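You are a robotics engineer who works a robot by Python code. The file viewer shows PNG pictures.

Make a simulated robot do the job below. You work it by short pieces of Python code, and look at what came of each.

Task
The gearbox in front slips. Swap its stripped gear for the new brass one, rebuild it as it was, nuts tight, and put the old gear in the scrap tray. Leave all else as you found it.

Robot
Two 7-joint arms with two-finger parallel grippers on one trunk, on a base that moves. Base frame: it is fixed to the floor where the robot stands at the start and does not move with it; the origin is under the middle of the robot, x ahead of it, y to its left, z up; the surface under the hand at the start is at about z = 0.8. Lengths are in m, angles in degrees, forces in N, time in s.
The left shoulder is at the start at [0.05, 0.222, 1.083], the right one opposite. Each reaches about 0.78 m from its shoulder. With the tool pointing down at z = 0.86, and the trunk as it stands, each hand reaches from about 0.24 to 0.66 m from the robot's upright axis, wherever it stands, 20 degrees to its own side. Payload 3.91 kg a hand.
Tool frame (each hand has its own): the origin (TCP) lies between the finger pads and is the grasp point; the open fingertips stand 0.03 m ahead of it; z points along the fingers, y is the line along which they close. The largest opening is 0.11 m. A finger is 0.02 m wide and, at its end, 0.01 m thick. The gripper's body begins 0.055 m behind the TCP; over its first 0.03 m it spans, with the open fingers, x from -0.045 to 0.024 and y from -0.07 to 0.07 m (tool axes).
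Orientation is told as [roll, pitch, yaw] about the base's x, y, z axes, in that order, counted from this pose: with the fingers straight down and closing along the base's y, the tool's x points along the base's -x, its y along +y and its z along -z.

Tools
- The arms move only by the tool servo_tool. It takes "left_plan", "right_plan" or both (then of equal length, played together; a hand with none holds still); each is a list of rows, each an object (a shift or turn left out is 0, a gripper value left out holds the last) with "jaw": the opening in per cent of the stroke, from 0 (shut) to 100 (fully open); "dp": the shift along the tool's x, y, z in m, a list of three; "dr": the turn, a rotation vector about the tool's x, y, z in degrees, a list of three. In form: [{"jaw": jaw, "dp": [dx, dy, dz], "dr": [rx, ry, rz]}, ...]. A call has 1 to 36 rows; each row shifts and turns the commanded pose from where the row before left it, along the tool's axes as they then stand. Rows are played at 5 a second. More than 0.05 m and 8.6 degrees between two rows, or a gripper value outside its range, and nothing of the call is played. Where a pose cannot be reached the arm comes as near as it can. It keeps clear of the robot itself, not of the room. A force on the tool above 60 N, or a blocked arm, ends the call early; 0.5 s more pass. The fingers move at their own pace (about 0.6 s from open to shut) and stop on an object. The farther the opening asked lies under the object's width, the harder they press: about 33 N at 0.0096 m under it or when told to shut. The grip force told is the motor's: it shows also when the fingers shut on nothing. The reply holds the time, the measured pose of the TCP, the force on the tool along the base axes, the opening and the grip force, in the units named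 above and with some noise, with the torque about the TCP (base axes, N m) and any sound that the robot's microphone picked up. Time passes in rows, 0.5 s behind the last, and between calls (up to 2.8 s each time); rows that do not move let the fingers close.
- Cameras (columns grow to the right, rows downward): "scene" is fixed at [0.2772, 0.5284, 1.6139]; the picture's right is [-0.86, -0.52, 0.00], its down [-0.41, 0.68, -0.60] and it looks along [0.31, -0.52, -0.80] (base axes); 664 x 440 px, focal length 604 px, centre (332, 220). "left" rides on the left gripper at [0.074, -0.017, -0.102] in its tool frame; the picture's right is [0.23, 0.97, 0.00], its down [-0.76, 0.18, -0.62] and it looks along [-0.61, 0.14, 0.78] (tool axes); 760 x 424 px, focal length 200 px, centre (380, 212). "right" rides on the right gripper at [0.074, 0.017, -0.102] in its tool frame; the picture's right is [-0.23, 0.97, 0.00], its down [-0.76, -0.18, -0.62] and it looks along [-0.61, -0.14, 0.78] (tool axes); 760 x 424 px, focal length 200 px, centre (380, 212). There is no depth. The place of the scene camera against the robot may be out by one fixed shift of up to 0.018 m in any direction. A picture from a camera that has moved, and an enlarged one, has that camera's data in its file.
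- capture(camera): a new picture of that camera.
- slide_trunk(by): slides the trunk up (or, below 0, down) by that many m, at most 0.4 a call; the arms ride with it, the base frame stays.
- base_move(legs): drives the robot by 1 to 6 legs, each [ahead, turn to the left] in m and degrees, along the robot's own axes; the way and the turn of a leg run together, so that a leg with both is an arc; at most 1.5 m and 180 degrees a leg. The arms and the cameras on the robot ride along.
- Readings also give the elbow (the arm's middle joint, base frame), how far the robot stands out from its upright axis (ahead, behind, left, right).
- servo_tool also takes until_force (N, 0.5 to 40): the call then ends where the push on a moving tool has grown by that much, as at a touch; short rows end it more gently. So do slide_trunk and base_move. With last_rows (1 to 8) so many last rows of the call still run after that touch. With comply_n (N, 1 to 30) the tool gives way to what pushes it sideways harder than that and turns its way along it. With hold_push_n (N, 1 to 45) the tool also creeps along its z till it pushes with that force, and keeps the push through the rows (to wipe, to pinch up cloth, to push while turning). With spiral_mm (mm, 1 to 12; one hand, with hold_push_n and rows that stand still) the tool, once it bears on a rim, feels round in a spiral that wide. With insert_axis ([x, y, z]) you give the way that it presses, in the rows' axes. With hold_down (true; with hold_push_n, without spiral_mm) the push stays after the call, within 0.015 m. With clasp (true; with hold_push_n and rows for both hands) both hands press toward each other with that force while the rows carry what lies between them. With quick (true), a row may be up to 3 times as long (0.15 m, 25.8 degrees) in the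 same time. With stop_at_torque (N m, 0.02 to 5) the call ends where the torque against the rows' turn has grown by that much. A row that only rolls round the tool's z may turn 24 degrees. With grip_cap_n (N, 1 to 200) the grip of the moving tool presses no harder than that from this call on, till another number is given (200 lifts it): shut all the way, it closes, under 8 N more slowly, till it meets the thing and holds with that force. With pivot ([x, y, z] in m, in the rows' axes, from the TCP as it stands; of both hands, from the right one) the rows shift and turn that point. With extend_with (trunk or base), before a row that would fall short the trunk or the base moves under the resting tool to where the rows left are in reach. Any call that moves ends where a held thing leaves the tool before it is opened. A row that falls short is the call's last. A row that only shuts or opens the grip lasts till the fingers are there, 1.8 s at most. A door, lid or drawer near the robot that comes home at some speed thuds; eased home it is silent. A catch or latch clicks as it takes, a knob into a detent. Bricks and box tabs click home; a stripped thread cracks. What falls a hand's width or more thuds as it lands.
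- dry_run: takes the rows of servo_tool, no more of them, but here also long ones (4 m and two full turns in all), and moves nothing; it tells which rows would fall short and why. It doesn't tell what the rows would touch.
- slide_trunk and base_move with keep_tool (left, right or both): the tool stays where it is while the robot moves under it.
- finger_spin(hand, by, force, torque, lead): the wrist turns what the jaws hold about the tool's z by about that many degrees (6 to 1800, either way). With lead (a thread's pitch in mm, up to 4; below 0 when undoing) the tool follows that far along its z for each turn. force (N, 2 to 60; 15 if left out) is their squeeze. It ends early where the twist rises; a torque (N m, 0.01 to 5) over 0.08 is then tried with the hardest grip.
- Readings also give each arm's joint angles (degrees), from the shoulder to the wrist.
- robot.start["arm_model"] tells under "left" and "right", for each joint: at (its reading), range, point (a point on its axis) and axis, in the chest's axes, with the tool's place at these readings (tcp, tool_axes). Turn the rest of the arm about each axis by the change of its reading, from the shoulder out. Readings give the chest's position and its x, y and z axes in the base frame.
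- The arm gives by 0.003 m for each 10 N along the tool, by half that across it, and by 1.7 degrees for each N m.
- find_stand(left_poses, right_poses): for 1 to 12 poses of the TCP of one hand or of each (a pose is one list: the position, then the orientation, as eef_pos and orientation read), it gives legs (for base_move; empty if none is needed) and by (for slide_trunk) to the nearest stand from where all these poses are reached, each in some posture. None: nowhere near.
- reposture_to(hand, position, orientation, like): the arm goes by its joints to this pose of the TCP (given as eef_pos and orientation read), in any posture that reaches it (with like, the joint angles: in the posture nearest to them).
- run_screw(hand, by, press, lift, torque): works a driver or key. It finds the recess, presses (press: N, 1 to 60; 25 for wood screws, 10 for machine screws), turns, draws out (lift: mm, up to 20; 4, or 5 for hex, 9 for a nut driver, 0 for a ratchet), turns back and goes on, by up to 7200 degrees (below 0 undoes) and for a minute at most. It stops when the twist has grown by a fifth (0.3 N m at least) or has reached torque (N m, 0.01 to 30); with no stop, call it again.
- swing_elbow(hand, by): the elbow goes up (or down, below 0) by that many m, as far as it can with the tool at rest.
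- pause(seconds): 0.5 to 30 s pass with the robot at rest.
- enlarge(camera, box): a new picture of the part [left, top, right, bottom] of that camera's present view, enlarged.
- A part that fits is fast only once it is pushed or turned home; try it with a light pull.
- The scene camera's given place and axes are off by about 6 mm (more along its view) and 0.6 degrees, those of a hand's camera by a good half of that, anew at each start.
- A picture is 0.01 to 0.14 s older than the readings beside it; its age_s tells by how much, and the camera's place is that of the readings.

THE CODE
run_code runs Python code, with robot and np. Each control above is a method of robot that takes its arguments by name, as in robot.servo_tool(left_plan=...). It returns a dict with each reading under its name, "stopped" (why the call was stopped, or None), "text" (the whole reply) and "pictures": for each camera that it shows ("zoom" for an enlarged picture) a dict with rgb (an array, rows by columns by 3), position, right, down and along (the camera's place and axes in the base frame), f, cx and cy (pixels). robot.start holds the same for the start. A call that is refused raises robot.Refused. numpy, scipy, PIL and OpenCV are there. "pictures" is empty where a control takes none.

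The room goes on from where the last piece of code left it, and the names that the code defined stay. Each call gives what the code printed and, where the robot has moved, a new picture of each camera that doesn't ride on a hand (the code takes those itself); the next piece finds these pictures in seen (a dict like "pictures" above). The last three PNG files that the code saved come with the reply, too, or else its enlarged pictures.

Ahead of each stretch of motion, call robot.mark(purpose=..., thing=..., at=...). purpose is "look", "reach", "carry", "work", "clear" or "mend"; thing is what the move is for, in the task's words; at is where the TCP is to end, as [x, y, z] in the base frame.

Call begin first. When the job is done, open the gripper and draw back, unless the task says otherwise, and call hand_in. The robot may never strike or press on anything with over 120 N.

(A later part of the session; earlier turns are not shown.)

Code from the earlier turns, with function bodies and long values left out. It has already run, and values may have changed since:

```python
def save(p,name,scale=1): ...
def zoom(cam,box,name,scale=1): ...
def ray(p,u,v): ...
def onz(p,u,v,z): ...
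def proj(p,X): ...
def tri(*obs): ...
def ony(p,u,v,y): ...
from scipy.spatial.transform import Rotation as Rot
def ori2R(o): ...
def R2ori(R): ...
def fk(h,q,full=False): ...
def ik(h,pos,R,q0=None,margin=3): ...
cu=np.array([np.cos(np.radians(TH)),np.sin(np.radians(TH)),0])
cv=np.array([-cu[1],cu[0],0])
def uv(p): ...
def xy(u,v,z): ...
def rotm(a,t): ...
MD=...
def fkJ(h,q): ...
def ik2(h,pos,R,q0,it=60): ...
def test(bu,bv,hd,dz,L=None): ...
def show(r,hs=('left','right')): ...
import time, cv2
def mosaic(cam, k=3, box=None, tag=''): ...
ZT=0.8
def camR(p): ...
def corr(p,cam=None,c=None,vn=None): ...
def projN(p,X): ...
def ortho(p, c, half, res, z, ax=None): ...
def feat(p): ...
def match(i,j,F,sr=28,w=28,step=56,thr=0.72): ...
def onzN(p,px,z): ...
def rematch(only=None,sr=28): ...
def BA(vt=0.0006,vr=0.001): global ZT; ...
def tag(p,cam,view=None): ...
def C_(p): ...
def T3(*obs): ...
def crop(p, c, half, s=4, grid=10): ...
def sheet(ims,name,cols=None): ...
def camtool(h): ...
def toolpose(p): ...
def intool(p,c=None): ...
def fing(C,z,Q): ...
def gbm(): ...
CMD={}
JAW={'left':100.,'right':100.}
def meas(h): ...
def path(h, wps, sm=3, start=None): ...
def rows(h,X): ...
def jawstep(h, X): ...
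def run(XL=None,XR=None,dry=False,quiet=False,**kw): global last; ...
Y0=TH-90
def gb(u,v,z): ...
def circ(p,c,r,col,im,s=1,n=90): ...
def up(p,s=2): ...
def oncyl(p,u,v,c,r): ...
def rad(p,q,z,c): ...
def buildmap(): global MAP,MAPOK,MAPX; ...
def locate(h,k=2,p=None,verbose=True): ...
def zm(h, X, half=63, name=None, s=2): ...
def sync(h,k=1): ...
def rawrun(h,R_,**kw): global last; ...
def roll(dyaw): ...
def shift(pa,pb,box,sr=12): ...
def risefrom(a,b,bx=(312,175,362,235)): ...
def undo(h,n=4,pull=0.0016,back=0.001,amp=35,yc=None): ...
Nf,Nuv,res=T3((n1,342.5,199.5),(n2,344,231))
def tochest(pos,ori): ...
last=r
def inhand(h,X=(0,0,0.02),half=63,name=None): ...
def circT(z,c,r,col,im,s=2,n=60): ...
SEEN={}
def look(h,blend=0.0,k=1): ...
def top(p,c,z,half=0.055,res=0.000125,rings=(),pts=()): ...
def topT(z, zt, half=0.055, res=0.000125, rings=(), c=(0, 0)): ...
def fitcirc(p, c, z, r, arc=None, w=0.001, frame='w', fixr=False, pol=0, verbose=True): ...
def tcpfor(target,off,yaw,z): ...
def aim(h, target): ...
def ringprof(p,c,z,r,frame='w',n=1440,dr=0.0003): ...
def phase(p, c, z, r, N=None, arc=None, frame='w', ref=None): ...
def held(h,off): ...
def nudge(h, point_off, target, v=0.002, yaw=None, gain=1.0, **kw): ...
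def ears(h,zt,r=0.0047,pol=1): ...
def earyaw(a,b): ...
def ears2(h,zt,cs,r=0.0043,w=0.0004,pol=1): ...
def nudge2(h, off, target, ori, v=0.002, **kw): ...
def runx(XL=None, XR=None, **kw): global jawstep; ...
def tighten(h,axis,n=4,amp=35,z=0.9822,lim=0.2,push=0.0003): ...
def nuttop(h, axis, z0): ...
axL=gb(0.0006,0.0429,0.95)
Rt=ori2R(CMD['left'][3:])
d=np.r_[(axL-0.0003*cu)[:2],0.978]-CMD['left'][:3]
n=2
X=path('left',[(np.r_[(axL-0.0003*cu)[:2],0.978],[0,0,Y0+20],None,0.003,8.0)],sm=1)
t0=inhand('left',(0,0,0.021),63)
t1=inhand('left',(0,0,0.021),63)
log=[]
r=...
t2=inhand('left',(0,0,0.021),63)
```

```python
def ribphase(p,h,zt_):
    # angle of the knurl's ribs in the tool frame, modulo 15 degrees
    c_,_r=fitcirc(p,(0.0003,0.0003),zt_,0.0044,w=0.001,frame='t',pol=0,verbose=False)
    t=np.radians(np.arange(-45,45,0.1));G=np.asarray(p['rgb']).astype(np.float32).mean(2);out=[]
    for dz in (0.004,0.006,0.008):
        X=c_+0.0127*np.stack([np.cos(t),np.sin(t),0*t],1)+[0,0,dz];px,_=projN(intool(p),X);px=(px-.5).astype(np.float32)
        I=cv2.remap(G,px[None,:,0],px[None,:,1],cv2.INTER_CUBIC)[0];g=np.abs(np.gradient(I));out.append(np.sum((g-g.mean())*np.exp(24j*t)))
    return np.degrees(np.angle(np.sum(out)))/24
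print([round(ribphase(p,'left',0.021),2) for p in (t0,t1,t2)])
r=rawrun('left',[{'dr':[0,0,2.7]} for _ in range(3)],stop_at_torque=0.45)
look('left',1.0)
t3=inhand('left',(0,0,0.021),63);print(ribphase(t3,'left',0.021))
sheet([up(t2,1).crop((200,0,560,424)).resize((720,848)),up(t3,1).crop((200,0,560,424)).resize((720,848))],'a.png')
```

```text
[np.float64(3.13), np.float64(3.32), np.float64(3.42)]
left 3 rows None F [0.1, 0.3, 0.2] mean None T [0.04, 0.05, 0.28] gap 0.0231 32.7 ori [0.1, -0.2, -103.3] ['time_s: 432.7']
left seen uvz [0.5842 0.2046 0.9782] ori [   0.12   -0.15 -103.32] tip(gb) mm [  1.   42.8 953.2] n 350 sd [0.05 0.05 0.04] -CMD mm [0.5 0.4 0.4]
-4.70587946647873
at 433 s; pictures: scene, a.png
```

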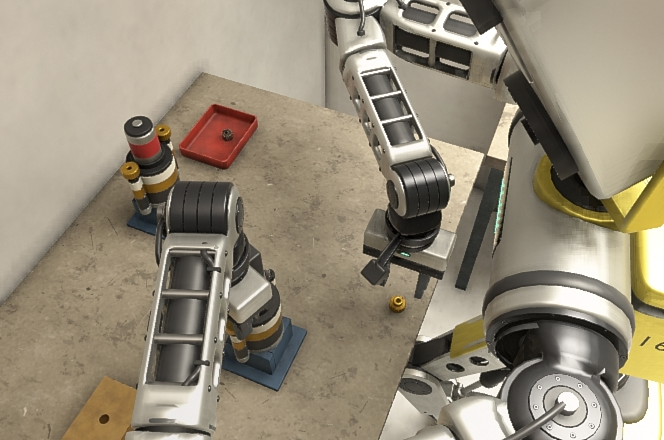

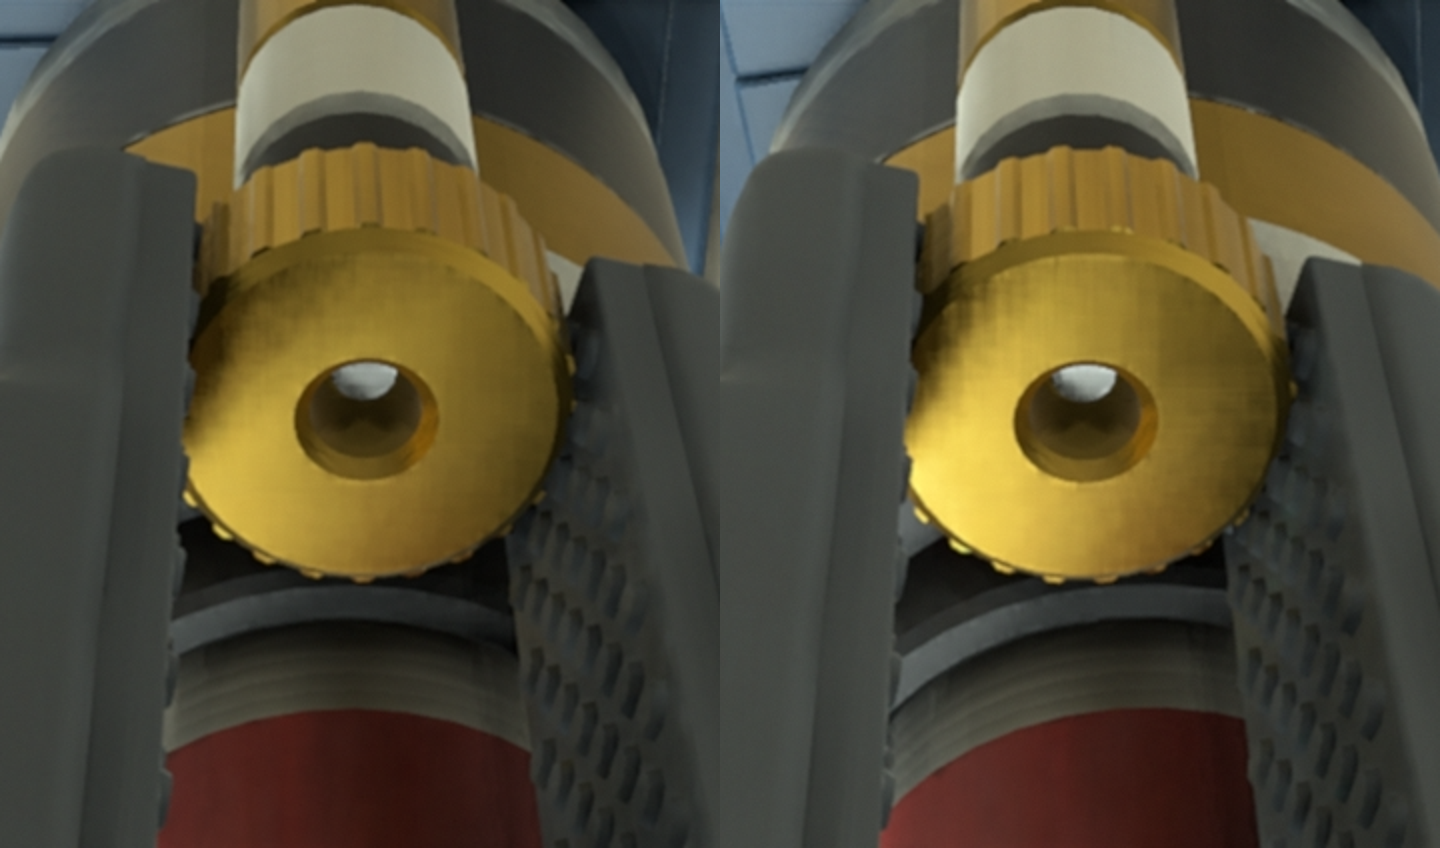

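```python
UP=np.array([0,0,1.])
def Rof(x,z):
    x=x/np.linalg.norm(x);return np.stack([x,np.cross(z,x),z],1)
def poses(P,a,b,rl,rr):
    # a: rise of the right hand's z; b: its heading from +v; rl, rr: rolls
    a,b=np.radians([a,b]);hdir=cv*np.cos(b)+cu*np.sin(b);z=hdir*np.cos(a)+UP*np.sin(a);x=UP*np.cos(a)-hdir*np.sin(a)
    Rr=Rof(x,z)@Rot.from_euler('z',rr,degrees=True).as_matrix()
    Rl=Rof(Rr[:,0],-z)@Rot.from_euler('z',rl,degrees=True).as_matrix()
    return P-z*0.033,Rr,P+z*0.017,Rl
CP=np.array(last['chest position']);CA=np.array(last['chest axes']).T
print(CA)
qL=last['left_joint angles'];qR=last['right_joint angles']
print(ik2('left',*tochest(CMD['left'][:3],CMD['left'][3:]),qL)[:3])
print(MD['left']['rg'].T,MD['right']['rg'].T)
def follow(h,p0,R0,p1,R1,q,n=8):
    rv=Rot.from_matrix(R0.T@R1).as_rotvec();mm=99;ee=0
    for k in range(1,n+1):
        p=p0+(p1-p0)*k/n;R=R0@Rot.from_rotvec(rv*k/n).as_matrix()
        q,e,m,el=ik2(h,CA.T@(p-CP),CA.T@R,q,it=25);mm=min(mm,m);ee=max(ee,e)
    return q,ee,mm,CP+CA@el,np.degrees(np.linalg.norm(rv))
for P in (xy(0.52,0.03,1.05),xy(0.55,0.0,1.08)):
  for a in (0,20):
    for rr,rl in ((0,90),(0,-90),(90,90),(90,-90),(-90,90),(-90,-90)):
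        pr,Rr,pl,Rl=poses(P,a,0,rl,rr)
        A=follow('right',CMD['right'][:3],ori2R(CMD['right'][3:]),pr,Rr,qR);B=follow('left',CMD['left'][:3]+[0,0,0.06],ori2R(CMD['left'][3:]),pl,Rl,qL)
        print(uv(P),a,rr,rl,'R',np.round(A[0]),round(A[1],1),round(A[2]),round(A[4]),'| L x',np.round(uv(Rl[:,0]),1),np.round(B[0]),round(B[1],1),round(B[2]),round(B[4]))
```

```text
[[ 0.967  -0.2549  0.    ]
 [ 0.2549  0.967   0.    ]
 [ 0.      0.      1.    ]]
(array([ 110.2423,   39.2145, -104.5435,  115.2925,  103.5765,  -81.9849,
        -44.9367]), np.float64(2.424531194203753e-13), np.float64(28.707479879056407))
[[ -66.  -23. -147.    2. -164. -115. -172.]
 [ 170.  147.  147.  144.  164.  115.  172.]] [[ -66.  -23. -147.    2. -164. -115. -172.]
 [ 170.  147.  147.  144.  164.  115.  172.]]
[0.52 0.03 1.05] 0 0 90 R [ 45.  76. -62. 141. -12.  21. -96.] 69.9 1 90 | L x [-1.  0.  0.] [ 43.  45. -54. 129. 122. -32.  36.] 0.0 15 133
[0.52 0.03 1.05] 0 0 -90 R [ 45.  76. -62. 141. -12.  21. -96.] 69.9 1 90 | L x [ 1. -0.  0.] [  42.   44.  -53.  129.  121.  -33. -143.] 0.0 8 108
[0.52 0.03 1.05] 0 90 90 R [ 48.  76. -65. 141. -10.  20.  -8.] 0.0 3 120 | L x [-0.  0.  1.] [  82.   51.  -98.  129.    9.   19. -114.] 59.6 1 165
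[0.52 0.03 1.05] 0 90 -90 R [ 48.  76. -65. 141. -10.  20.  -8.] 0.0 3 120 | L x [ 0. -0. -1.] [ 47.  46. -59. 129. 127. -29. -58.] 0.0 15 92
[0.52 0.03 1.05] 0 -90 90 R [ 109.   74. -131.  141. -147.  -24.  -50.] 198.0 1 120 | L x [-0.  0. -1.] [ 47.  46. -59. 129. 127. -29. -58.] 0.0 15 92
[0.52 0.03 1.05] 0 -90 -90 R [ 109.   74. -131.  141. -147.  -24.  -50.] 198.0 1 120 | L x [ 0. -0.  1.] [  82.   51.  -98.  129.    9.   19. -114.] 59.6 1 165
[0.52 0.03 1.05] 20 0 90 R [  14.   62.  -43.  133.    1.   32. -124.] 77.4 1 110 | L x [-1. -0.  0.] [ 76.  49. -76. 131. 114. -33.  60.] 0.0 13 125
[0.52 0.03 1.05] 20 0 -90 R [  14.   62.  -43.  133.    1.   32. -124.] 77.4 1 110 | L x [ 1. -0.  0.] [  72.   48.  -71.  131.  111.  -36. -118.] 0.0 11 95
[0.52 0.03 1.05] 20 90 90 R [ 26.  67. -57. 133.  15.  33. -47.] 0.0 4 132 | L x [ 0.  -0.3  0.9] [  47.   35.  -43.  131.   96.  -58. -171.] 102.0 1 163
[0.52 0.03 1.05] 20 90 -90 R [ 26.  67. -57. 133.  15.  33. -47.] 0.0 4 132 | L x [ 0.   0.3 -0.9] [ 76.  49. -76. 131. 114. -33. -30.] 0.0 13 73
[0.52 0.03 1.05] 20 -90 90 R [  87.   66. -125.  134. -131.  -46.  -79.] 465.8 1 132 | L x [-0.   0.3 -0.9] [ 76.  49. -76. 131. 114. -33. -30.] 0.0 13 73
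[0.52 0.03 1.05] 20 -90 -90 R [  87.   66. -125.  134. -131.  -46.  -79.] 465.8 1 132 | L x [-0.  -0.3  0.9] [  47.   35.  -43.  131.   96.  -58. -171.] 102.0 1 163
[0.55 0.   1.08] 0 0 90 R [ 62.  81. -71. 135.  -3.  30. -96.] 56.1 1 90 | L x [-1.  0.  0.] [ 50.  36. -55. 123. 116. -33.  47.] 0.0 20 133
[0.55 0.   1.08] 0 0 -90 R [ 62.  81. -71. 135.  -3.  30. -96.] 56.1 1 90 | L x [ 1. -0.  0.] [  51.   36.  -56.  123.  116.  -33. -134.] 0.0 13 108
[0.55 0.   1.08] 0 90 90 R [ 60.  81. -69. 135.  -4.  30.  -6.] 0.0 4 120 | L x [-0.  0.  1.] [  89.   43.  -98.  123.   16.   18. -113.] 18.9 1 165
[0.55 0.   1.08] 0 90 -90 R [ 60.  81. -69. 135.  -4.  30.  -6.] 0.0 4 120 | L x [ 0. -0. -1.] [ 54.  38. -59. 123. 120. -30. -46.] 0.0 21 92
[0.55 0.   1.08] 0 -90 90 R [  33.   77.  -39.  135.  -17.   31. -171.] 179.9 1 120 | L x [-0.  0. -1.] [ 54.  38. -59. 123. 120. -30. -46.] 0.0 21 92
[0.55 0.   1.08] 0 -90 -90 R [  33.   77.  -39.  135.  -17.   31. -171.] 179.9 1 120 | L x [ 0. -0.  1.] [  89.   43.  -98.  123.   16.   18. -113.] 18.9 1 165
[0.55 0.   1.08] 20 0 90 R [  37.   74.  -60.  131.   21.   39. -132.] 68.1 1 110 | L x [-1. -0.  0.] [ 78.  39. -71. 123. 111. -37.  66.] 0.0 21 125
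[0.55 0.   1.08] 20 0 -90 R [  37.   74.  -60.  131.   21.   39. -132.] 68.1 1 110 | L x [ 1. -0.  0.] [  76.   38.  -69.  123.  109.  -39. -113.] 0.0 17 95
[0.55 0.   1.08] 20 90 90 R [ 39.  74. -63. 131.  22.  39. -43.] 0.0 4 132 | L x [ 0.  -0.3  0.9] [  55.   26.  -45.  123.   94.  -61. -171.] 89.4 1 163
[0.55 0.   1.08] 20 90 -90 R [ 39.  74. -63. 131.  22.  39. -43.] 0.0 4 132 | L x [ 0.   0.3 -0.9] [ 79.  39. -72. 123. 112. -37. -24.] 0.0 21 73
[0.55 0.   1.08] 20 -90 90 R [  91.   74. -120.  131. -138.  -47.  -61.] 231.2 1 132 | L x [-0.   0.3 -0.9] [ 79.  39. -72. 123. 112. -37. -24.] 0.0 21 73
[0.55 0.   1.08] 20 -90 -90 R [  91.   74. -120.  131. -138.  -47.  -61.] 231.2 1 132 | L x [-0.  -0.3  0.9] [  55.   26.  -45.  123.   94.  -61. -171.] 89.4 1 163
at 433 s; pictures: none, as the robot has not moved
```

```python
def links(h,q):
    T,RR,J,ps=fkJ(h,q);return CP+CA@T,CA@RR,[CP+CA@p for p in ps]
T,RR,ps=links('left',qL);print([np.round(np.linalg.norm(p-T),3) for p in ps])
def follow2(h,p0,R0,p1,R1,q,n=8):
    rv=Rot.from_matrix(R0.T@R1).as_rotvec();mm=99;ee=0;m6=99
    for k in range(1,n+1):
        p=p0+(p1-p0)*k/n;R=R0@Rot.from_rotvec(rv*k/n).as_matrix()
        q,e,m,el=ik2(h,CA.T@(p-CP),CA.T@R,q,it=16);mm=min(mm,m);ee=max(ee,e);m6=min(m6,abs(q[5]))
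    return q,ee,mm,m6,np.degrees(np.linalg.norm(rv))
pR0=xy(0.48,-0.01,0.92);qR0=ik2('right',*tochest(pR0,[0,0,Y0]),qR)[0]
pL0=gb(0,0.06,1.06);qL0=ik2('left',*tochest(pL0,[0,0,-103]),qL)[0]
res=[]
for u in (0.56,0.62,0.68):
 for v in (-0.06,0.0):
  for z in (1.04,1.10):
   for a in (0,20):
    for b in (-15,0,15):
        pr,Rr,pl,Rl=poses(xy(u,v,z),a,b,-90,0)
        A=follow2('right',pR0,ori2R([0,0,Y0]),pr,Rr,qR0,6);B=follow2('left',pL0,ori2R([0,0,-103]),pl,Rl,qL0,6)
        res.append((min(A[3],B[3]),u,v,z,a,b,np.round(A[0]),round(A[1],1),round(A[2]),np.round(B[0]),round(B[1],1),round(B[2])))
res.sort(key=lambda x:-x[0])
for x in res[:40]:print(round(x[0]),*x[1:])
```

```text
[np.float64(0.364), np.float64(0.375), np.float64(0.336), np.float64(0.318), np.float64(0.25), np.float64(0.19), np.float64(0.135)]
41 0.68 -0.06 1.1 20 0 [  59.   68.  -71.  101.   16.   57. -113.] 0.0 4 [  80.   16.  -68.   86.  119.  -49. -130.] 0.0 32
39 0.68 -0.06 1.04 20 0 [  52.   64.  -71.   95.   15.   62. -119.] 0.0 4 [  74.   17.  -70.   87.  117.  -46. -136.] 0.0 32
39 0.68 0.0 1.1 0 0 [ 67.  63. -66. 106. -15.  43. -81.] 0.0 6 [  61.   23.  -53.   91.  129.  -48. -149.] 0.0 23
37 0.62 -0.06 1.1 20 0 [  64.   77.  -81.  115.   24.   54. -123.] 0.0 2 [  83.   23.  -72.  102.  115.  -40. -119.] 0.0 28
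36 0.68 0.0 1.04 0 0 [ 59.  62. -67. 104. -14.  44. -91.] 0.0 6 [  54.   22.  -53.   89.  130.  -49. -158.] 0.0 14
35 0.68 0.0 1.1 20 0 [  50.   57.  -57.  103.    5.   46. -106.] 0.0 5 [  79.   25.  -65.   90.  123.  -53. -134.] 0.0 32
35 0.62 -0.06 1.04 20 0 [  55.   73.  -81.  110.   22.   59. -130.] 0.0 2 [  76.   24.  -76.  103.  113.  -37. -125.] 0.0 26
34 0.68 -0.06 1.1 0 0 [ 73.  72. -74. 103.  -6.  52. -89.] 0.0 5 [  63.   14.  -56.   87.  124.  -43. -146.] 0.0 26
34 0.68 0.0 1.1 20 -15 [ 58.  50. -62.  88.   1.  66. -98.] 0.0 7 [  86.   32.  -77.  103.  109.  -34. -110.] 0.0 30
33 0.68 0.0 1.04 20 0 [  43.   54.  -58.   98.    4.   51. -113.] 0.0 5 [  72.   26.  -67.   90.  122.  -50. -140.] 0.0 31
32 0.68 -0.06 1.04 0 0 [ 66.  70. -76. 101.  -4.  53. -99.] 0.0 5 [  55.   14.  -56.   85.  124.  -45. -155.] 0.0 17
31 0.56 -0.06 1.1 20 0 [  75.   86.  -97.  128.   27.   53. -131.] 20.9 1 [  88.   28.  -78.  116.  108.  -31. -105.] 0.0 21
31 0.62 0.0 1.1 0 0 [ 67.  72. -68. 120. -11.  36. -85.] 0.0 4 [  60.   31.  -57.  107.  128.  -38. -143.] 0.0 23
31 0.68 -0.06 1.1 0 15 [ 73.  80. -76. 117.  -2.  31. -92.] 0.0 3 [  65.    6.  -51.   69.  132.  -66. -157.] 0.0 15
31 0.62 0.0 1.1 20 0 [  46.   66.  -59.  117.   14.   41. -117.] 0.0 3 [  81.   33.  -70.  106.  122.  -45. -126.] 0.0 27
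30 0.68 -0.06 1.1 20 -15 [  63.   58.  -70.   86.    8.   75. -101.] 0.0 6 [  89.   22.  -80.   99.  100.  -30. -100.] 0.0 31
29 0.62 0.0 1.04 0 0 [ 57.  70. -70. 118.  -9.  37. -97.] 0.0 4 [  51.   30.  -57.  105.  129.  -40. -153.] 0.0 19
29 0.68 0.0 1.04 20 -15 [  53.   47.  -64.   83.    0.   70. -104.] 0.0 7 [  80.   33.  -80.  104.  107.  -29. -115.] 0.0 28
28 0.62 0.0 1.04 20 0 [  39.   62.  -60.  112.   11.   46. -123.] 0.0 3 [  74.   34.  -73.  107.  120.  -41. -133.] 0.0 25
28 0.62 -0.06 1.1 0 15 [ 86.  90. -91. 130.   4.  28. -99.] 10.4 1 [  61.   13.  -54.   89.  130.  -56. -150.] 0.0 22
27 0.68 -0.06 1.04 0 15 [  63.   78.  -76.  115.    5.   32. -108.] 0.0 3 [  59.    6.  -53.   67.  131.  -67. -165.] 0.0 7
26 0.56 0.0 1.1 20 0 [  47.   74.  -66.  130.   25.   38. -131.] 14.4 1 [  85.   39.  -75.  120.  119.  -36. -117.] 0.0 19
26 0.56 -0.06 1.04 20 0 [  64.   81.  -97.  122.   26.   58. -140.] 20.4 1 [  82.   28.  -84.  117.  104.  -26. -110.] 0.0 19
26 0.62 0.0 1.1 20 -15 [  55.   59.  -64.  105.    6.   59. -103.] 0.0 5 [ 93.  38. -83. 118. 100. -26. -94.] 0.0 22
26 0.62 -0.06 1.1 0 0 [ 77.  82. -81. 117.  -1.  47. -93.] 0.0 3 [  62.   22.  -61.  104.  120.  -33. -137.] 0.0 23
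26 0.56 -0.06 1.1 0 15 [ 104.  101. -109.  143.   -4.   26.  -93.] 51.1 1 [  59.   19.  -58.  105.  128.  -46. -144.] 0.0 22
26 0.68 -0.06 1.1 20 15 [  55.   75.  -70.  114.   32.   41. -133.] 0.0 2 [  79.    8.  -61.   69.  127.  -69. -148.] 0.0 24
24 0.56 -0.06 1.1 20 -15 [  66.   77.  -83.  117.   17.   65. -115.] 0.0 2 [100.  29. -90. 126.  63. -24. -49.] 0.0 15
24 0.68 -0.06 1.04 20 -15 [  58.   55.  -72.   81.    7.   79. -107.] 0.0 6 [  84.   23.  -85.  100.   98.  -24. -103.] 0.0 29
24 0.56 0.0 1.1 0 0 [ 69.  80. -73. 134.  -4.  30. -91.] 4.4 1 [  61.   38.  -63.  122.  126.  -28. -138.] 0.0 15
24 0.56 0.0 1.04 20 0 [  37.   70.  -66.  124.   19.   43. -136.] 13.9 1 [  78.   40.  -80.  121.  115.  -32. -124.] 0.0 17
24 0.56 -0.06 1.04 20 -15 [  58.   73.  -85.  111.   14.   69. -123.] 0.0 2 [ 91.  29. -93. 127.  46. -24. -44.] 0.0 13
24 0.62 -0.06 1.04 0 15 [  76.   88.  -94.  128.   14.   29. -120.] 12.2 1 [  54.   13.  -56.   87.  130.  -57. -158.] 0.0 14
24 0.62 -0.06 1.04 0 0 [  69.   80.  -84.  115.    1.   48. -105.] 0.0 3 [  53.   21.  -61.  102.  120.  -35. -148.] 0.0 22
23 0.68 -0.06 1.04 20 15 [  44.   71.  -67.  109.   28.   46. -138.] 0.0 2 [  73.    8.  -64.   70.  125.  -67. -153.] 0.0 19
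23 0.62 -0.06 1.1 20 -15 [  63.   68.  -75.  102.   13.   69. -108.] 0.0 4 [ 96.  27. -87. 114.  85. -23. -77.] 0.0 24
23 0.62 -0.06 1.1 20 15 [  73.   84.  -95.  127.   42.   42. -146.] 22.2 1 [  77.   15.  -64.   88.  125.  -60. -138.] 0.0 31
22 0.56 0.0 1.1 20 -15 [  53.   67.  -68.  119.   11.   53. -111.] 0.0 3 [100.  42. -89. 131.  82. -22. -71.] 0.0 12
22 0.56 -0.06 1.04 0 15 [ 101.   98. -122.  140.    8.   27. -118.] 53.9 1 [  52.   20.  -60.  103.  128.  -48. -153.] 0.0 19
22 0.56 -0.06 1.1 20 15 [ 106.   94. -132.  139.   40.   41. -150.] 58.2 1 [  78.   21.  -68.  104.  123.  -51. -130.] 0.0 26
at 433 s; pictures: none, as the robot has not moved
```

```python
look('right',1.0)
zf_=zm('right',Nf,40,'a.png')
cF,_=fitcirc(zf_,Nf,0.8167,0.0044,w=0.0015,pol=1);print(uv(cF))
top(zf_,cF,0.8167,0.02,0.00005,rings=(0.0044,0.0075)).save('e.png')
```

```text
right seen uvz [0.4253 0.019  0.8864] ori [ -0.11   0.21 -82.27] tip(gb) mm [-158.  -142.6  861.4] n 158 sd [0.06 0.08 0.09] -CMD mm [-0.4 -0.4  1.4]
circle [-157.56 -142.24  816.7 ] r 4.52 inl 0.62
[0.4257 0.0194 0.8167]
at 433 s; pictures: a.png, e.png
```

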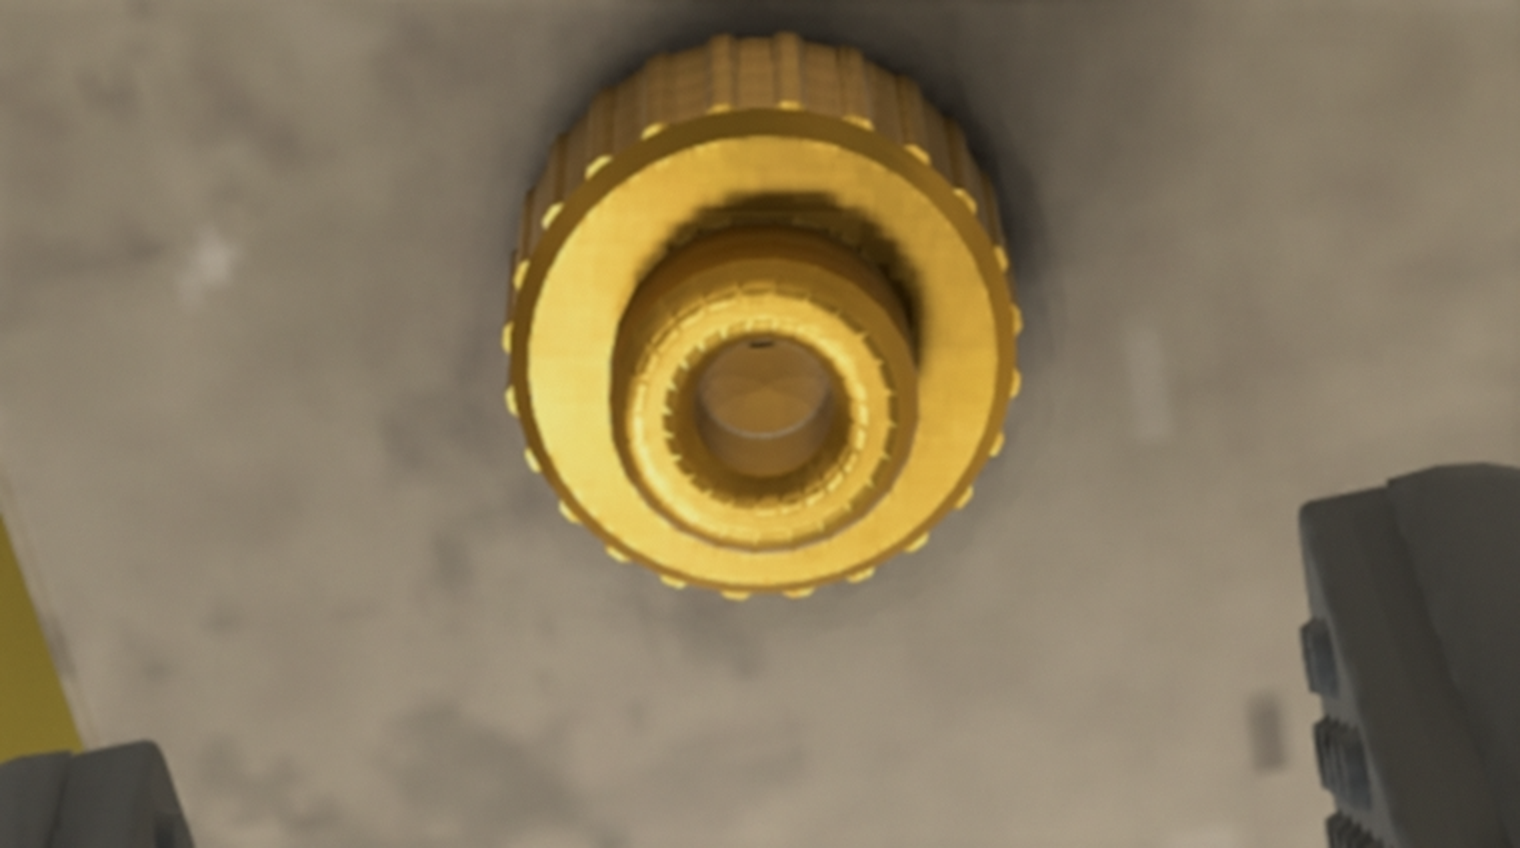

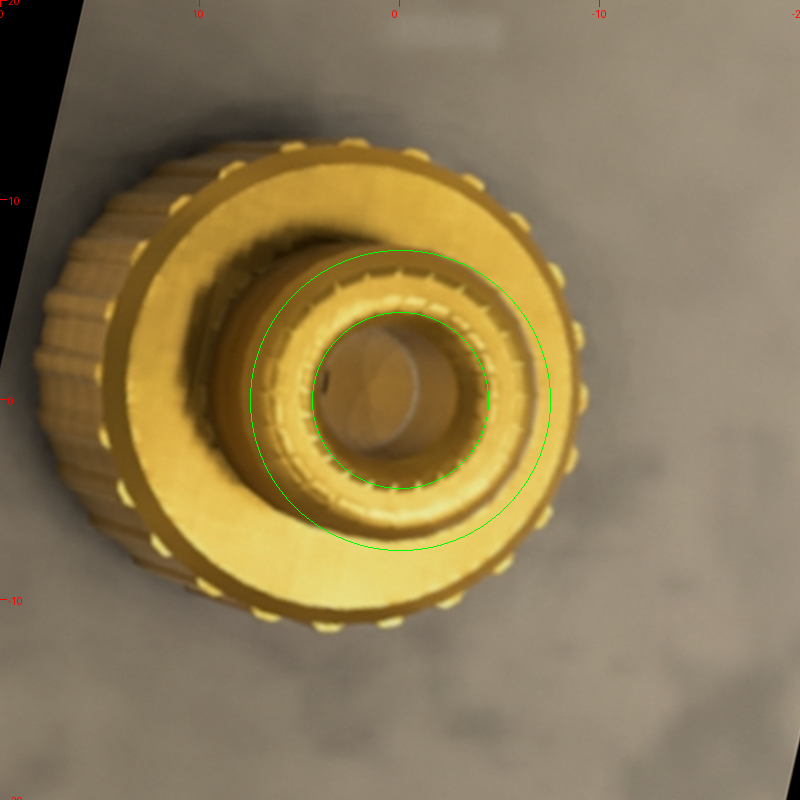

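```python
cF2,_=fitcirc(zf_,cF,0.8102,0.01147,w=0.0008,pol=-1);print(uv(cF2))
gF=np.r_[cF2[:2],0.8322]
robot.mark(purpose='mend',thing='fallen nut',at=[float(x) for x in gF])
p0=CMD['left'][:3].copy()
XL=np.vstack([path('left',[(None,None,36,1)],sm=1)]*2+[path('left',[(p0+[0,0,0.02]+0.002*cv,[0,0,-95],None,0.008),(gb(0,0.06,1.07),[0,0,-103],None,0.018)],sm=2)]);XL[:,6]=36
XR=path('right',[(gF+[0,0,0.02],[0,0,Y0],None,0.008),(gF+[0,0,0.0025],[0,0,Y0],None,0.005)],sm=2)
r=run(XL=XL,XR=XR);assert not r['stopped']
look('right',0);look('left',1.0)
zf_=zm('right',cF2,50,'a.png')
cF3,_=fitcirc(zf_,cF2,0.8102,0.01147,w=0.0008,pol=-1);print(uv(cF3))
z2=zm('scene',gb(0,0.0,0.95),60,'b.png')
```

```text
circle [-157.35 -142.36  810.2 ] r 11.54 inl 1.0
[0.4259 0.0193 0.8102]
left uvz [0.5834 0.2211 1.0685] ori [   0.29    0.01 -103.89] err mm [ 0.1 -0.6 -1.5] F [0.0, 0.5, 0.0] T [-0.01, 0.02, -0.01] gap 0.0401 0.2 q [103.8, 40.8, -80.1, 110.3, 106.6, -103.4, -46.2]
right uvz [0.4245 0.0179 0.8347] ori [ -0.14   0.2  -82.2 ] err mm [-1.4 -1.4 -0. ] F [0.3, -0.7, -0.9] T [-0.01, 0.01, 0.01] gap 0.044 0.0 q [84.9, 15.8, -111.7, 136.0, -110.4, 77.8, 40.4]
10 rows None ['time_s: 435.0', "left joints allow a turn about the tool's z of: [120.0, -240.0]", "right joints allow a turn about the tool's z of: [150.0, -90.0]"]
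right seen uvz [0.4252 0.0197 0.8353] ori [ -0.14   0.19 -82.28] tip(gb) mm [-158.2 -141.9  810.3] n 99 sd [0.08 0.08 0.11] -CMD mm [-0.7  0.3  0.6]
left seen uvz [0.5843 0.2219 1.069 ] ori [   0.27   -0.07 -103.93] tip(gb) mm [   1.2   60.2 1044. ] n 378 sd [0.07 0.07 0.05] -CMD mm [ 1.1  0.2 -1. ]
circle [-157.41 -142.54  810.2 ] r 11.57 inl 0.82
[0.4258 0.0191 0.8102]
at 435 s; pictures: scene, a.png, b.png
```

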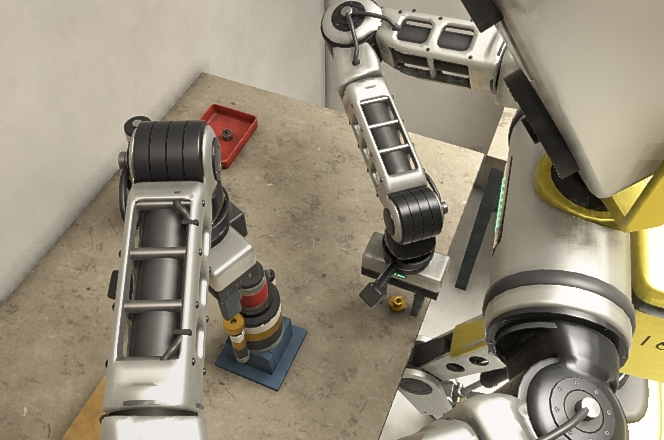

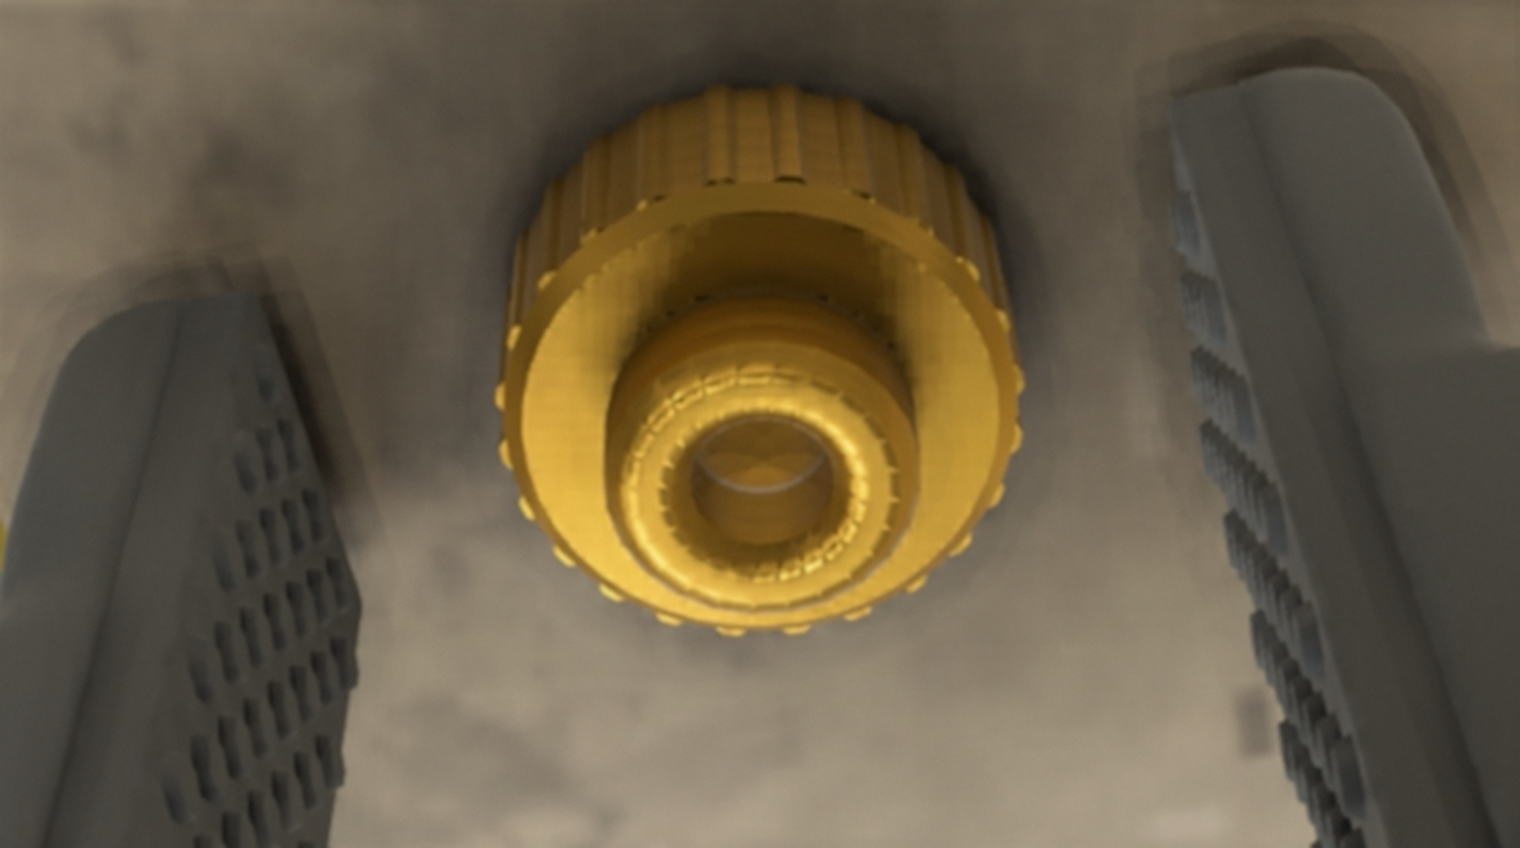

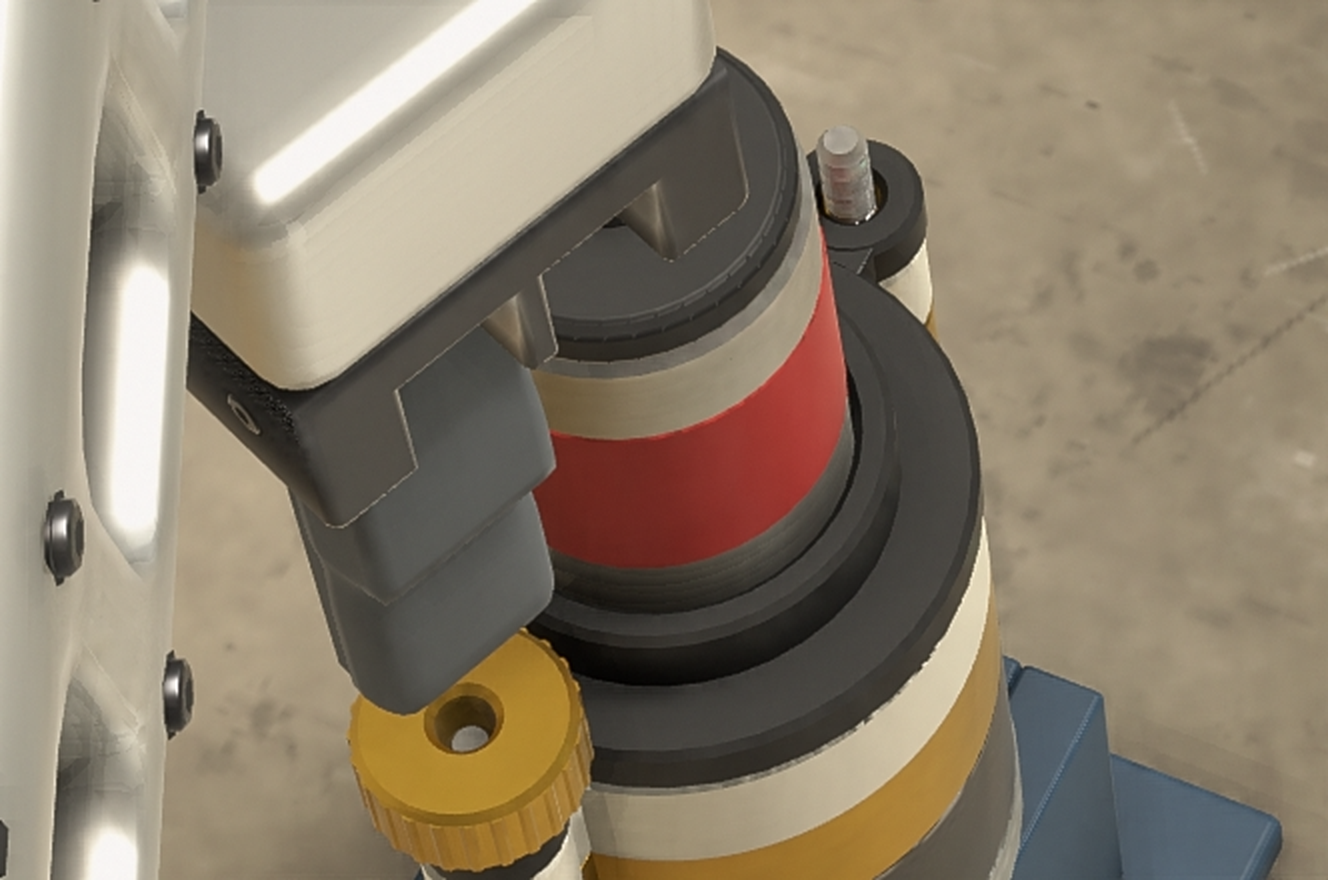

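```python
gF=np.r_[cF3[:2],0.8316]
d=gF-SEEN['right'][:3]
r=run(XR=path('right',[(CMD['right'][:3]+d,None,None,0.0014)],sm=1),until_force=4)
look('right',1.0 if r['stopped'] else 0)
r=rawrun('right',[{'jaw':10},{}]);assert not r['stopped']
look('right',0);FG=SEEN['right'].copy();ztF=FG[2]-0.8102
f0=inhand('right',(0,0,ztF),50);cf0,_=fitcirc(f0,(0,0),ztF,0.01155,w=0.001,frame='t',pol=0,arc=[(-55,55),(125,235)])
r=run(XR=path('right',[(CMD['right'][:3]+[0,0,0.012]+0.004*cu,None,None,0.003)],sm=2));assert not r['stopped']
look('right',0)
f1=inhand('right',(0,0,ztF),50,'a.png');cf1,_=fitcirc(f1,cf0,ztF,0.01155,w=0.0006,frame='t',pol=0,arc=[(-55,55),(125,235)])
print(ztF)
```

```text
right uvz [0.426  0.0169 0.8317] ori [ -0.21   0.26 -82.14] err mm [-0.6 -1.9  0.7] F [-1.1, 0.3, 0.2] T [0.0, -0.01, -0.06] gap 0.044 0.1 q [84.5, 16.1, -112.3, 135.8, -111.1, 77.5, 40.1]
3 rows None ['time_s: 436.0', "right joints allow a turn about the tool's z of: [150.0, -90.0]"]
right seen uvz [0.426  0.0186 0.8316] ori [ -0.15   0.21 -82.28] tip(gb) mm [-157.3 -143.   806.6] n 101 sd [0.08 0.08 0.1 ] -CMD mm [-0.6 -0.2  0.5]
right 2 rows None F [-1.0, 0.5, 3.0] mean [0.03, 0.33, 2.09] T [0.0, 0.01, 0.01] gap 0.0237 33.0 ori [0.0, -0.2, -82.2] ['time_s: 436.8']
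right seen uvz [0.426  0.0189 0.8324] ori [ -0.04  -0.05 -82.29] tip(gb) mm [-157.3 -142.8  807.4] n 104 sd [0.07 0.08 0.11] -CMD mm [-0.6  0.1  1.3]
circle [ 0.17 -0.23 22.17] r 11.84 inl 0.57
right uvz [0.4298 0.018  0.8429] ori [  0.07  -0.11 -82.21] err mm [-0.8 -0.8 -0.1] F [-0.1, 0.1, 0.3] T [-0.02, 0.0, 0.0] gap 0.0237 32.9 q [86.0, 16.4, -110.3, 136.1, -108.3, 78.3, 39.3]
6 rows None ['time_s: 438.3', "right joints allow a turn about the tool's z of: [150.0, -220.0]"]
right seen uvz [0.43   0.0195 0.8435] ori [  0.04  -0.03 -82.24] tip(gb) mm [-153.2 -142.2  818.5] n 118 sd [0.07 0.08 0.1 ] -CMD mm [-0.6  0.7  0.5]
circle [ 0.5  -0.24 22.17] r 11.54 inl 0.86
0.022169580231342523
at 438 s; pictures: scene, a.png
```

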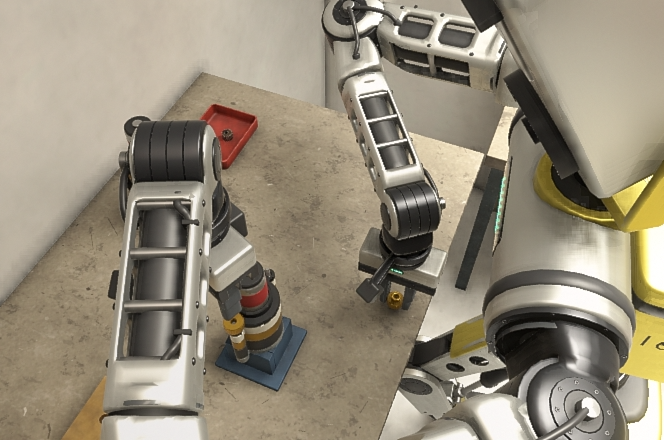

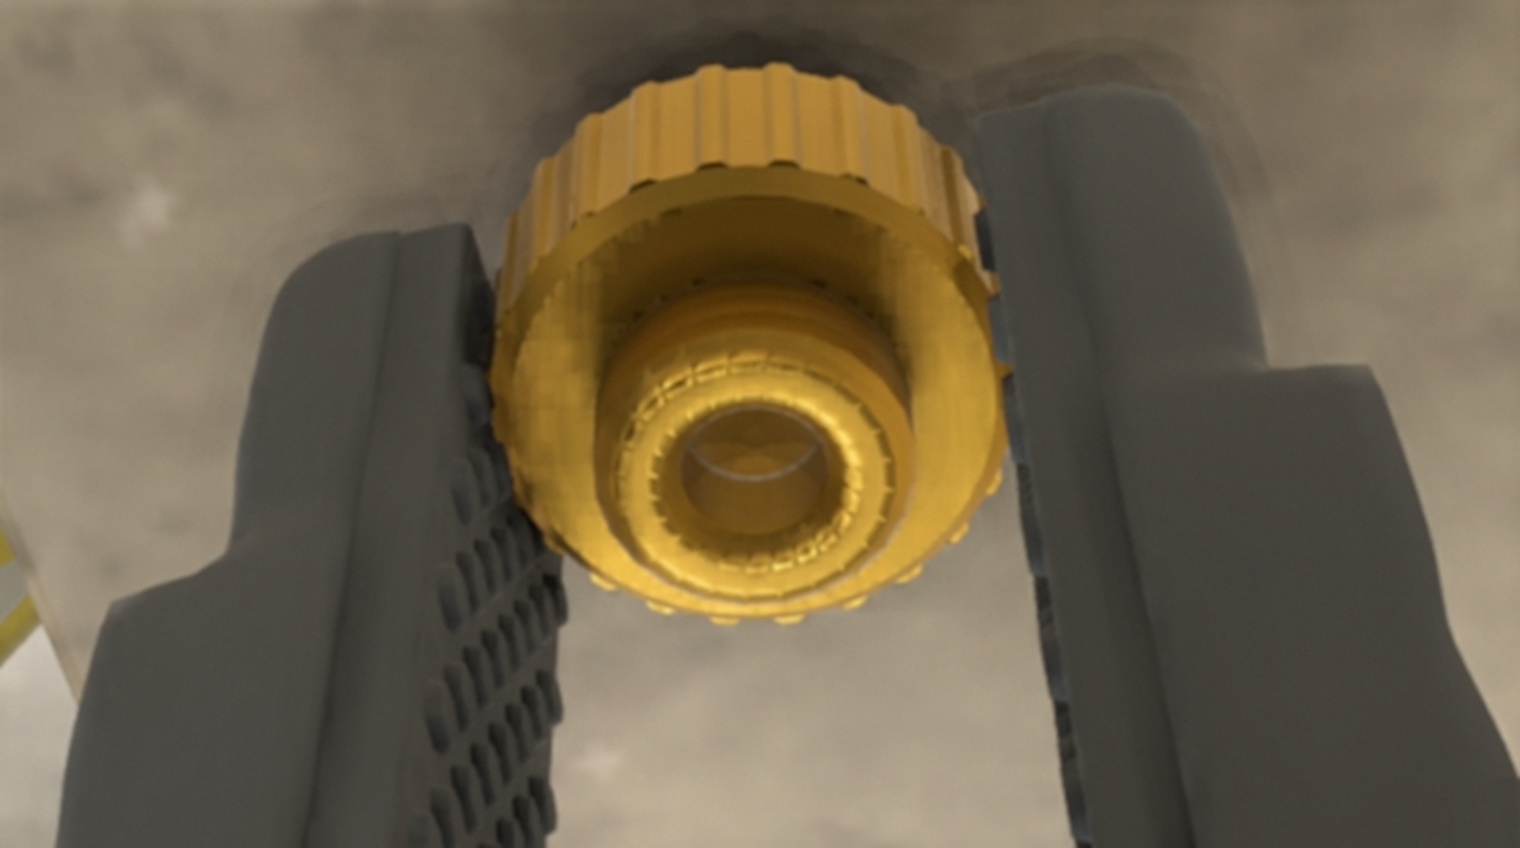

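```python
print([shift(f0,f1,b) for b in [(330,200,430,280),(320,40,440,100)]])
from scipy.spatial.transform import Slerp
from scipy.interpolate import PchipInterpolator
def spath(h,keys,N,jaw=None):
    # keys: (t, pos, share of the turn); the turn goes from the present orientation to keys[-1][3]
    R0=ori2R(CMD[h][3:]);R1=keys[-1][3];rv=Rot.from_matrix(R0.T@R1).as_rotvec()
    T=[0]+[k[0] for k in keys];Pp=np.array([np.r_[CMD[h][:3],0]]+[np.r_[k[1],k[2]] for k in keys])
    s=np.arange(1,N+1)/N;s=s-0.6*np.sin(2*np.pi*s)/(2*np.pi);Y=PchipInterpolator(T,Pp)(s)
    X=np.array([np.r_[y[:3],R2ori(R0@Rot.from_rotvec(rv*y[3]).as_matrix()),JAW[h] if jaw is None else jaw] for y in Y])
    assert np.allclose(ori2R(X[-1,3:6]),R1,atol=1e-6)
    rw=rows(h,X);print(h,'max step',max(np.linalg.norm(a['dp']) for a in rw).round(4),max(np.linalg.norm(a['dr']) for a in rw).round(2))
    return X
PH=xy(0.63,-0.06,1.055)
prH,RrH,plH,RlH=poses(PH,20,0,-90,0);zH=RrH[:,2]
print(uv(prH),uv(plH),uv(RlH[:,0]))
XR=spath('right',[(0.22,xy(0.52,-0.03,0.87),0.0),(0.6,xy(0.60,-0.09,0.99),0.42),(1,prH,1,RrH)],32)
XL=spath('left',[(0.3,gb(0.01,0.04,1.11),0.25),(0.65,xy(0.615,0.12,1.12),0.7),(1,plH+0.05*zH,1,RlH)],32,jaw=38)
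run(XL=XL,XR=XR,dry=True)
ql=np.array(last['left_joint angles']);qr=np.array(last['right_joint angles'])
for i in range(0,32):
    ql=ik2('left',*tochest(XL[i,:3],XL[i,3:6]),ql,it=13)[0];qr=ik2('right',*tochest(XR[i,:3],XR[i,3:6]),qr,it=13)[0]
    if i%4==3:
        a_=links('left',ql);b_=links('right',qr)
        print(i,'L',uv(a_[0]),'wr',uv(a_[2][5]),'el',uv(a_[2][3]),'| R',uv(b_[0]),'wr',uv(b_[2][5]),'el',uv(b_[2][3]),np.round(qr))
```

```text
[array([-0.02,  0.09,  0.99]), (0, -12, 0.6436331868171692)]
[ 0.63   -0.091   1.0437] [ 0.63   -0.044   1.0608] [ 1. -0.  0.]
right max step 0.0231 8.07
left max step 0.0143 6.67
32 rows: every row is in reach
3 L [0.5853 0.2208 1.0795] wr [0.5795 0.2293 1.2692] el [0.4393 0.4716 1.1988] | R [0.4576 0.0049 0.8473] wr [0.4576 0.0049 1.0373] el [ 0.5895 -0.2418  1.1084] [  88.   22. -110.  135. -106.   77.   32.]
7 L [0.5879 0.2153 1.0953] wr [0.573  0.2398 1.2832] el [0.4276 0.478  1.2094] | R [ 0.4983 -0.017   0.8595] wr [ 0.4983 -0.017   1.0495] el [ 0.578  -0.284   1.1249] [  92.   31. -109.  133. -102.   76.   21.]
11 L [0.5936 0.2009 1.1104] wr [0.5655 0.2566 1.2898] el [0.4154 0.4887 1.2065] | R [ 0.5439 -0.0475  0.892 ] wr [ 0.5439 -0.061   1.0815] el [ 0.5479 -0.3431  1.143 ] [  96.   43. -106.  131.  -95.   74.    5.]
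15 L [0.6053 0.1618 1.1178] wr [0.5685 0.2709 1.269 ] el [0.414  0.4977 1.1797] | R [ 0.5858 -0.0825  0.9625] wr [ 0.5858 -0.1798  1.1257] el [ 0.4533 -0.4362  1.1348] [ 96.  69. -97. 129. -75.  60. -27.]
19 L [0.6172 0.108  1.1192] wr [0.5896 0.2581 1.2323] el [0.4363 0.4862 1.1441] | R [ 0.6102 -0.0914  1.007 ] wr [ 0.6102 -0.255   1.1035] el [ 0.4069 -0.4594  1.1189] [ 87.  79. -91. 121. -43.  47. -62.]
23 L [0.6243 0.0594 1.1047] wr [0.6097 0.2277 1.1916] el [0.4627 0.4614 1.1075] | R [ 0.624  -0.0926  1.0304] wr [ 0.624  -0.2813  1.0521] el [ 0.4034 -0.4602  1.104 ] [ 74.  80. -86. 115.  -8.  47. -97.]
27 L [0.628  0.0247 1.0888] wr [0.6227 0.2003 1.1612] el [0.4794 0.4365 1.0778] | R [ 0.629  -0.092   1.0403] wr [ 0.629  -0.2792  1.0078] el [ 0.4133 -0.4544  1.0862] [  64.   76.  -83.  111.   13.   53. -117.]
31 L [0.63   0.003  1.0779] wr [0.6299 0.1815 1.1429] el [0.4878 0.4178 1.0574] | R [ 0.63   -0.091   1.0437] wr [ 0.63   -0.2696  0.9787] el [ 0.422  -0.4477  1.07  ] [  58.   73.  -81.  109.   22.   58. -127.]
at 438 s; pictures: scene
```

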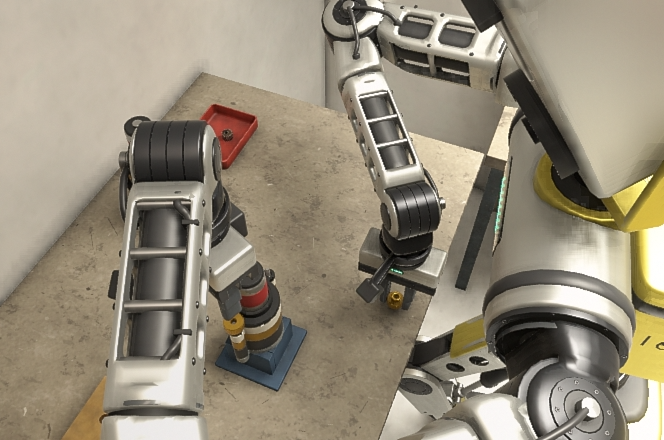

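```python
ps_=dict(robot.capture(camera='scene')['pictures']['scene'],cam='scene');q=corr(ps_)
for px in [(203,72),(480,152),(0,305),(380,438)]:print('bench',uv(onz(q,*px,ZT)))
for px in [(325,20),(325,100)]:
    o,d=ray(q,*px)
    for U in (0.98,1.05):
        t=(U-uv(o)[0])/uv(d)[0];print('corner',uv(o+t*d))
for px in [(500,115),(490,150),(470,280)]:print('floor',uv(onz(q,*px,0)))
save(ps_,'a.png',2)
p=robot.capture(camera='right')['pictures']['right'];save(p,'b.png',2)
p=robot.capture(camera='left')['pictures']['left'];save(p,'c.png',2)
```

```text
bench [ 0.9775 -0.3486  0.7992]
bench [ 0.39   -0.3464  0.7992]
bench [0.984  0.2509 0.7992]
bench [0.3825 0.2157 0.7992]
corner [ 0.98   -0.9941  0.5182]
corner [ 1.05   -1.1557  0.3986]
corner [ 0.98   -0.9875  0.2055]
corner [ 1.05   -1.1484  0.0515]
floor [ 0.4149 -1.3849 -0.    ]
floor [ 0.4058 -1.1854  0.    ]
floor [ 0.3293 -0.6096  0.    ]
at 438 s; pictures: a.png, b.png, c.png
```

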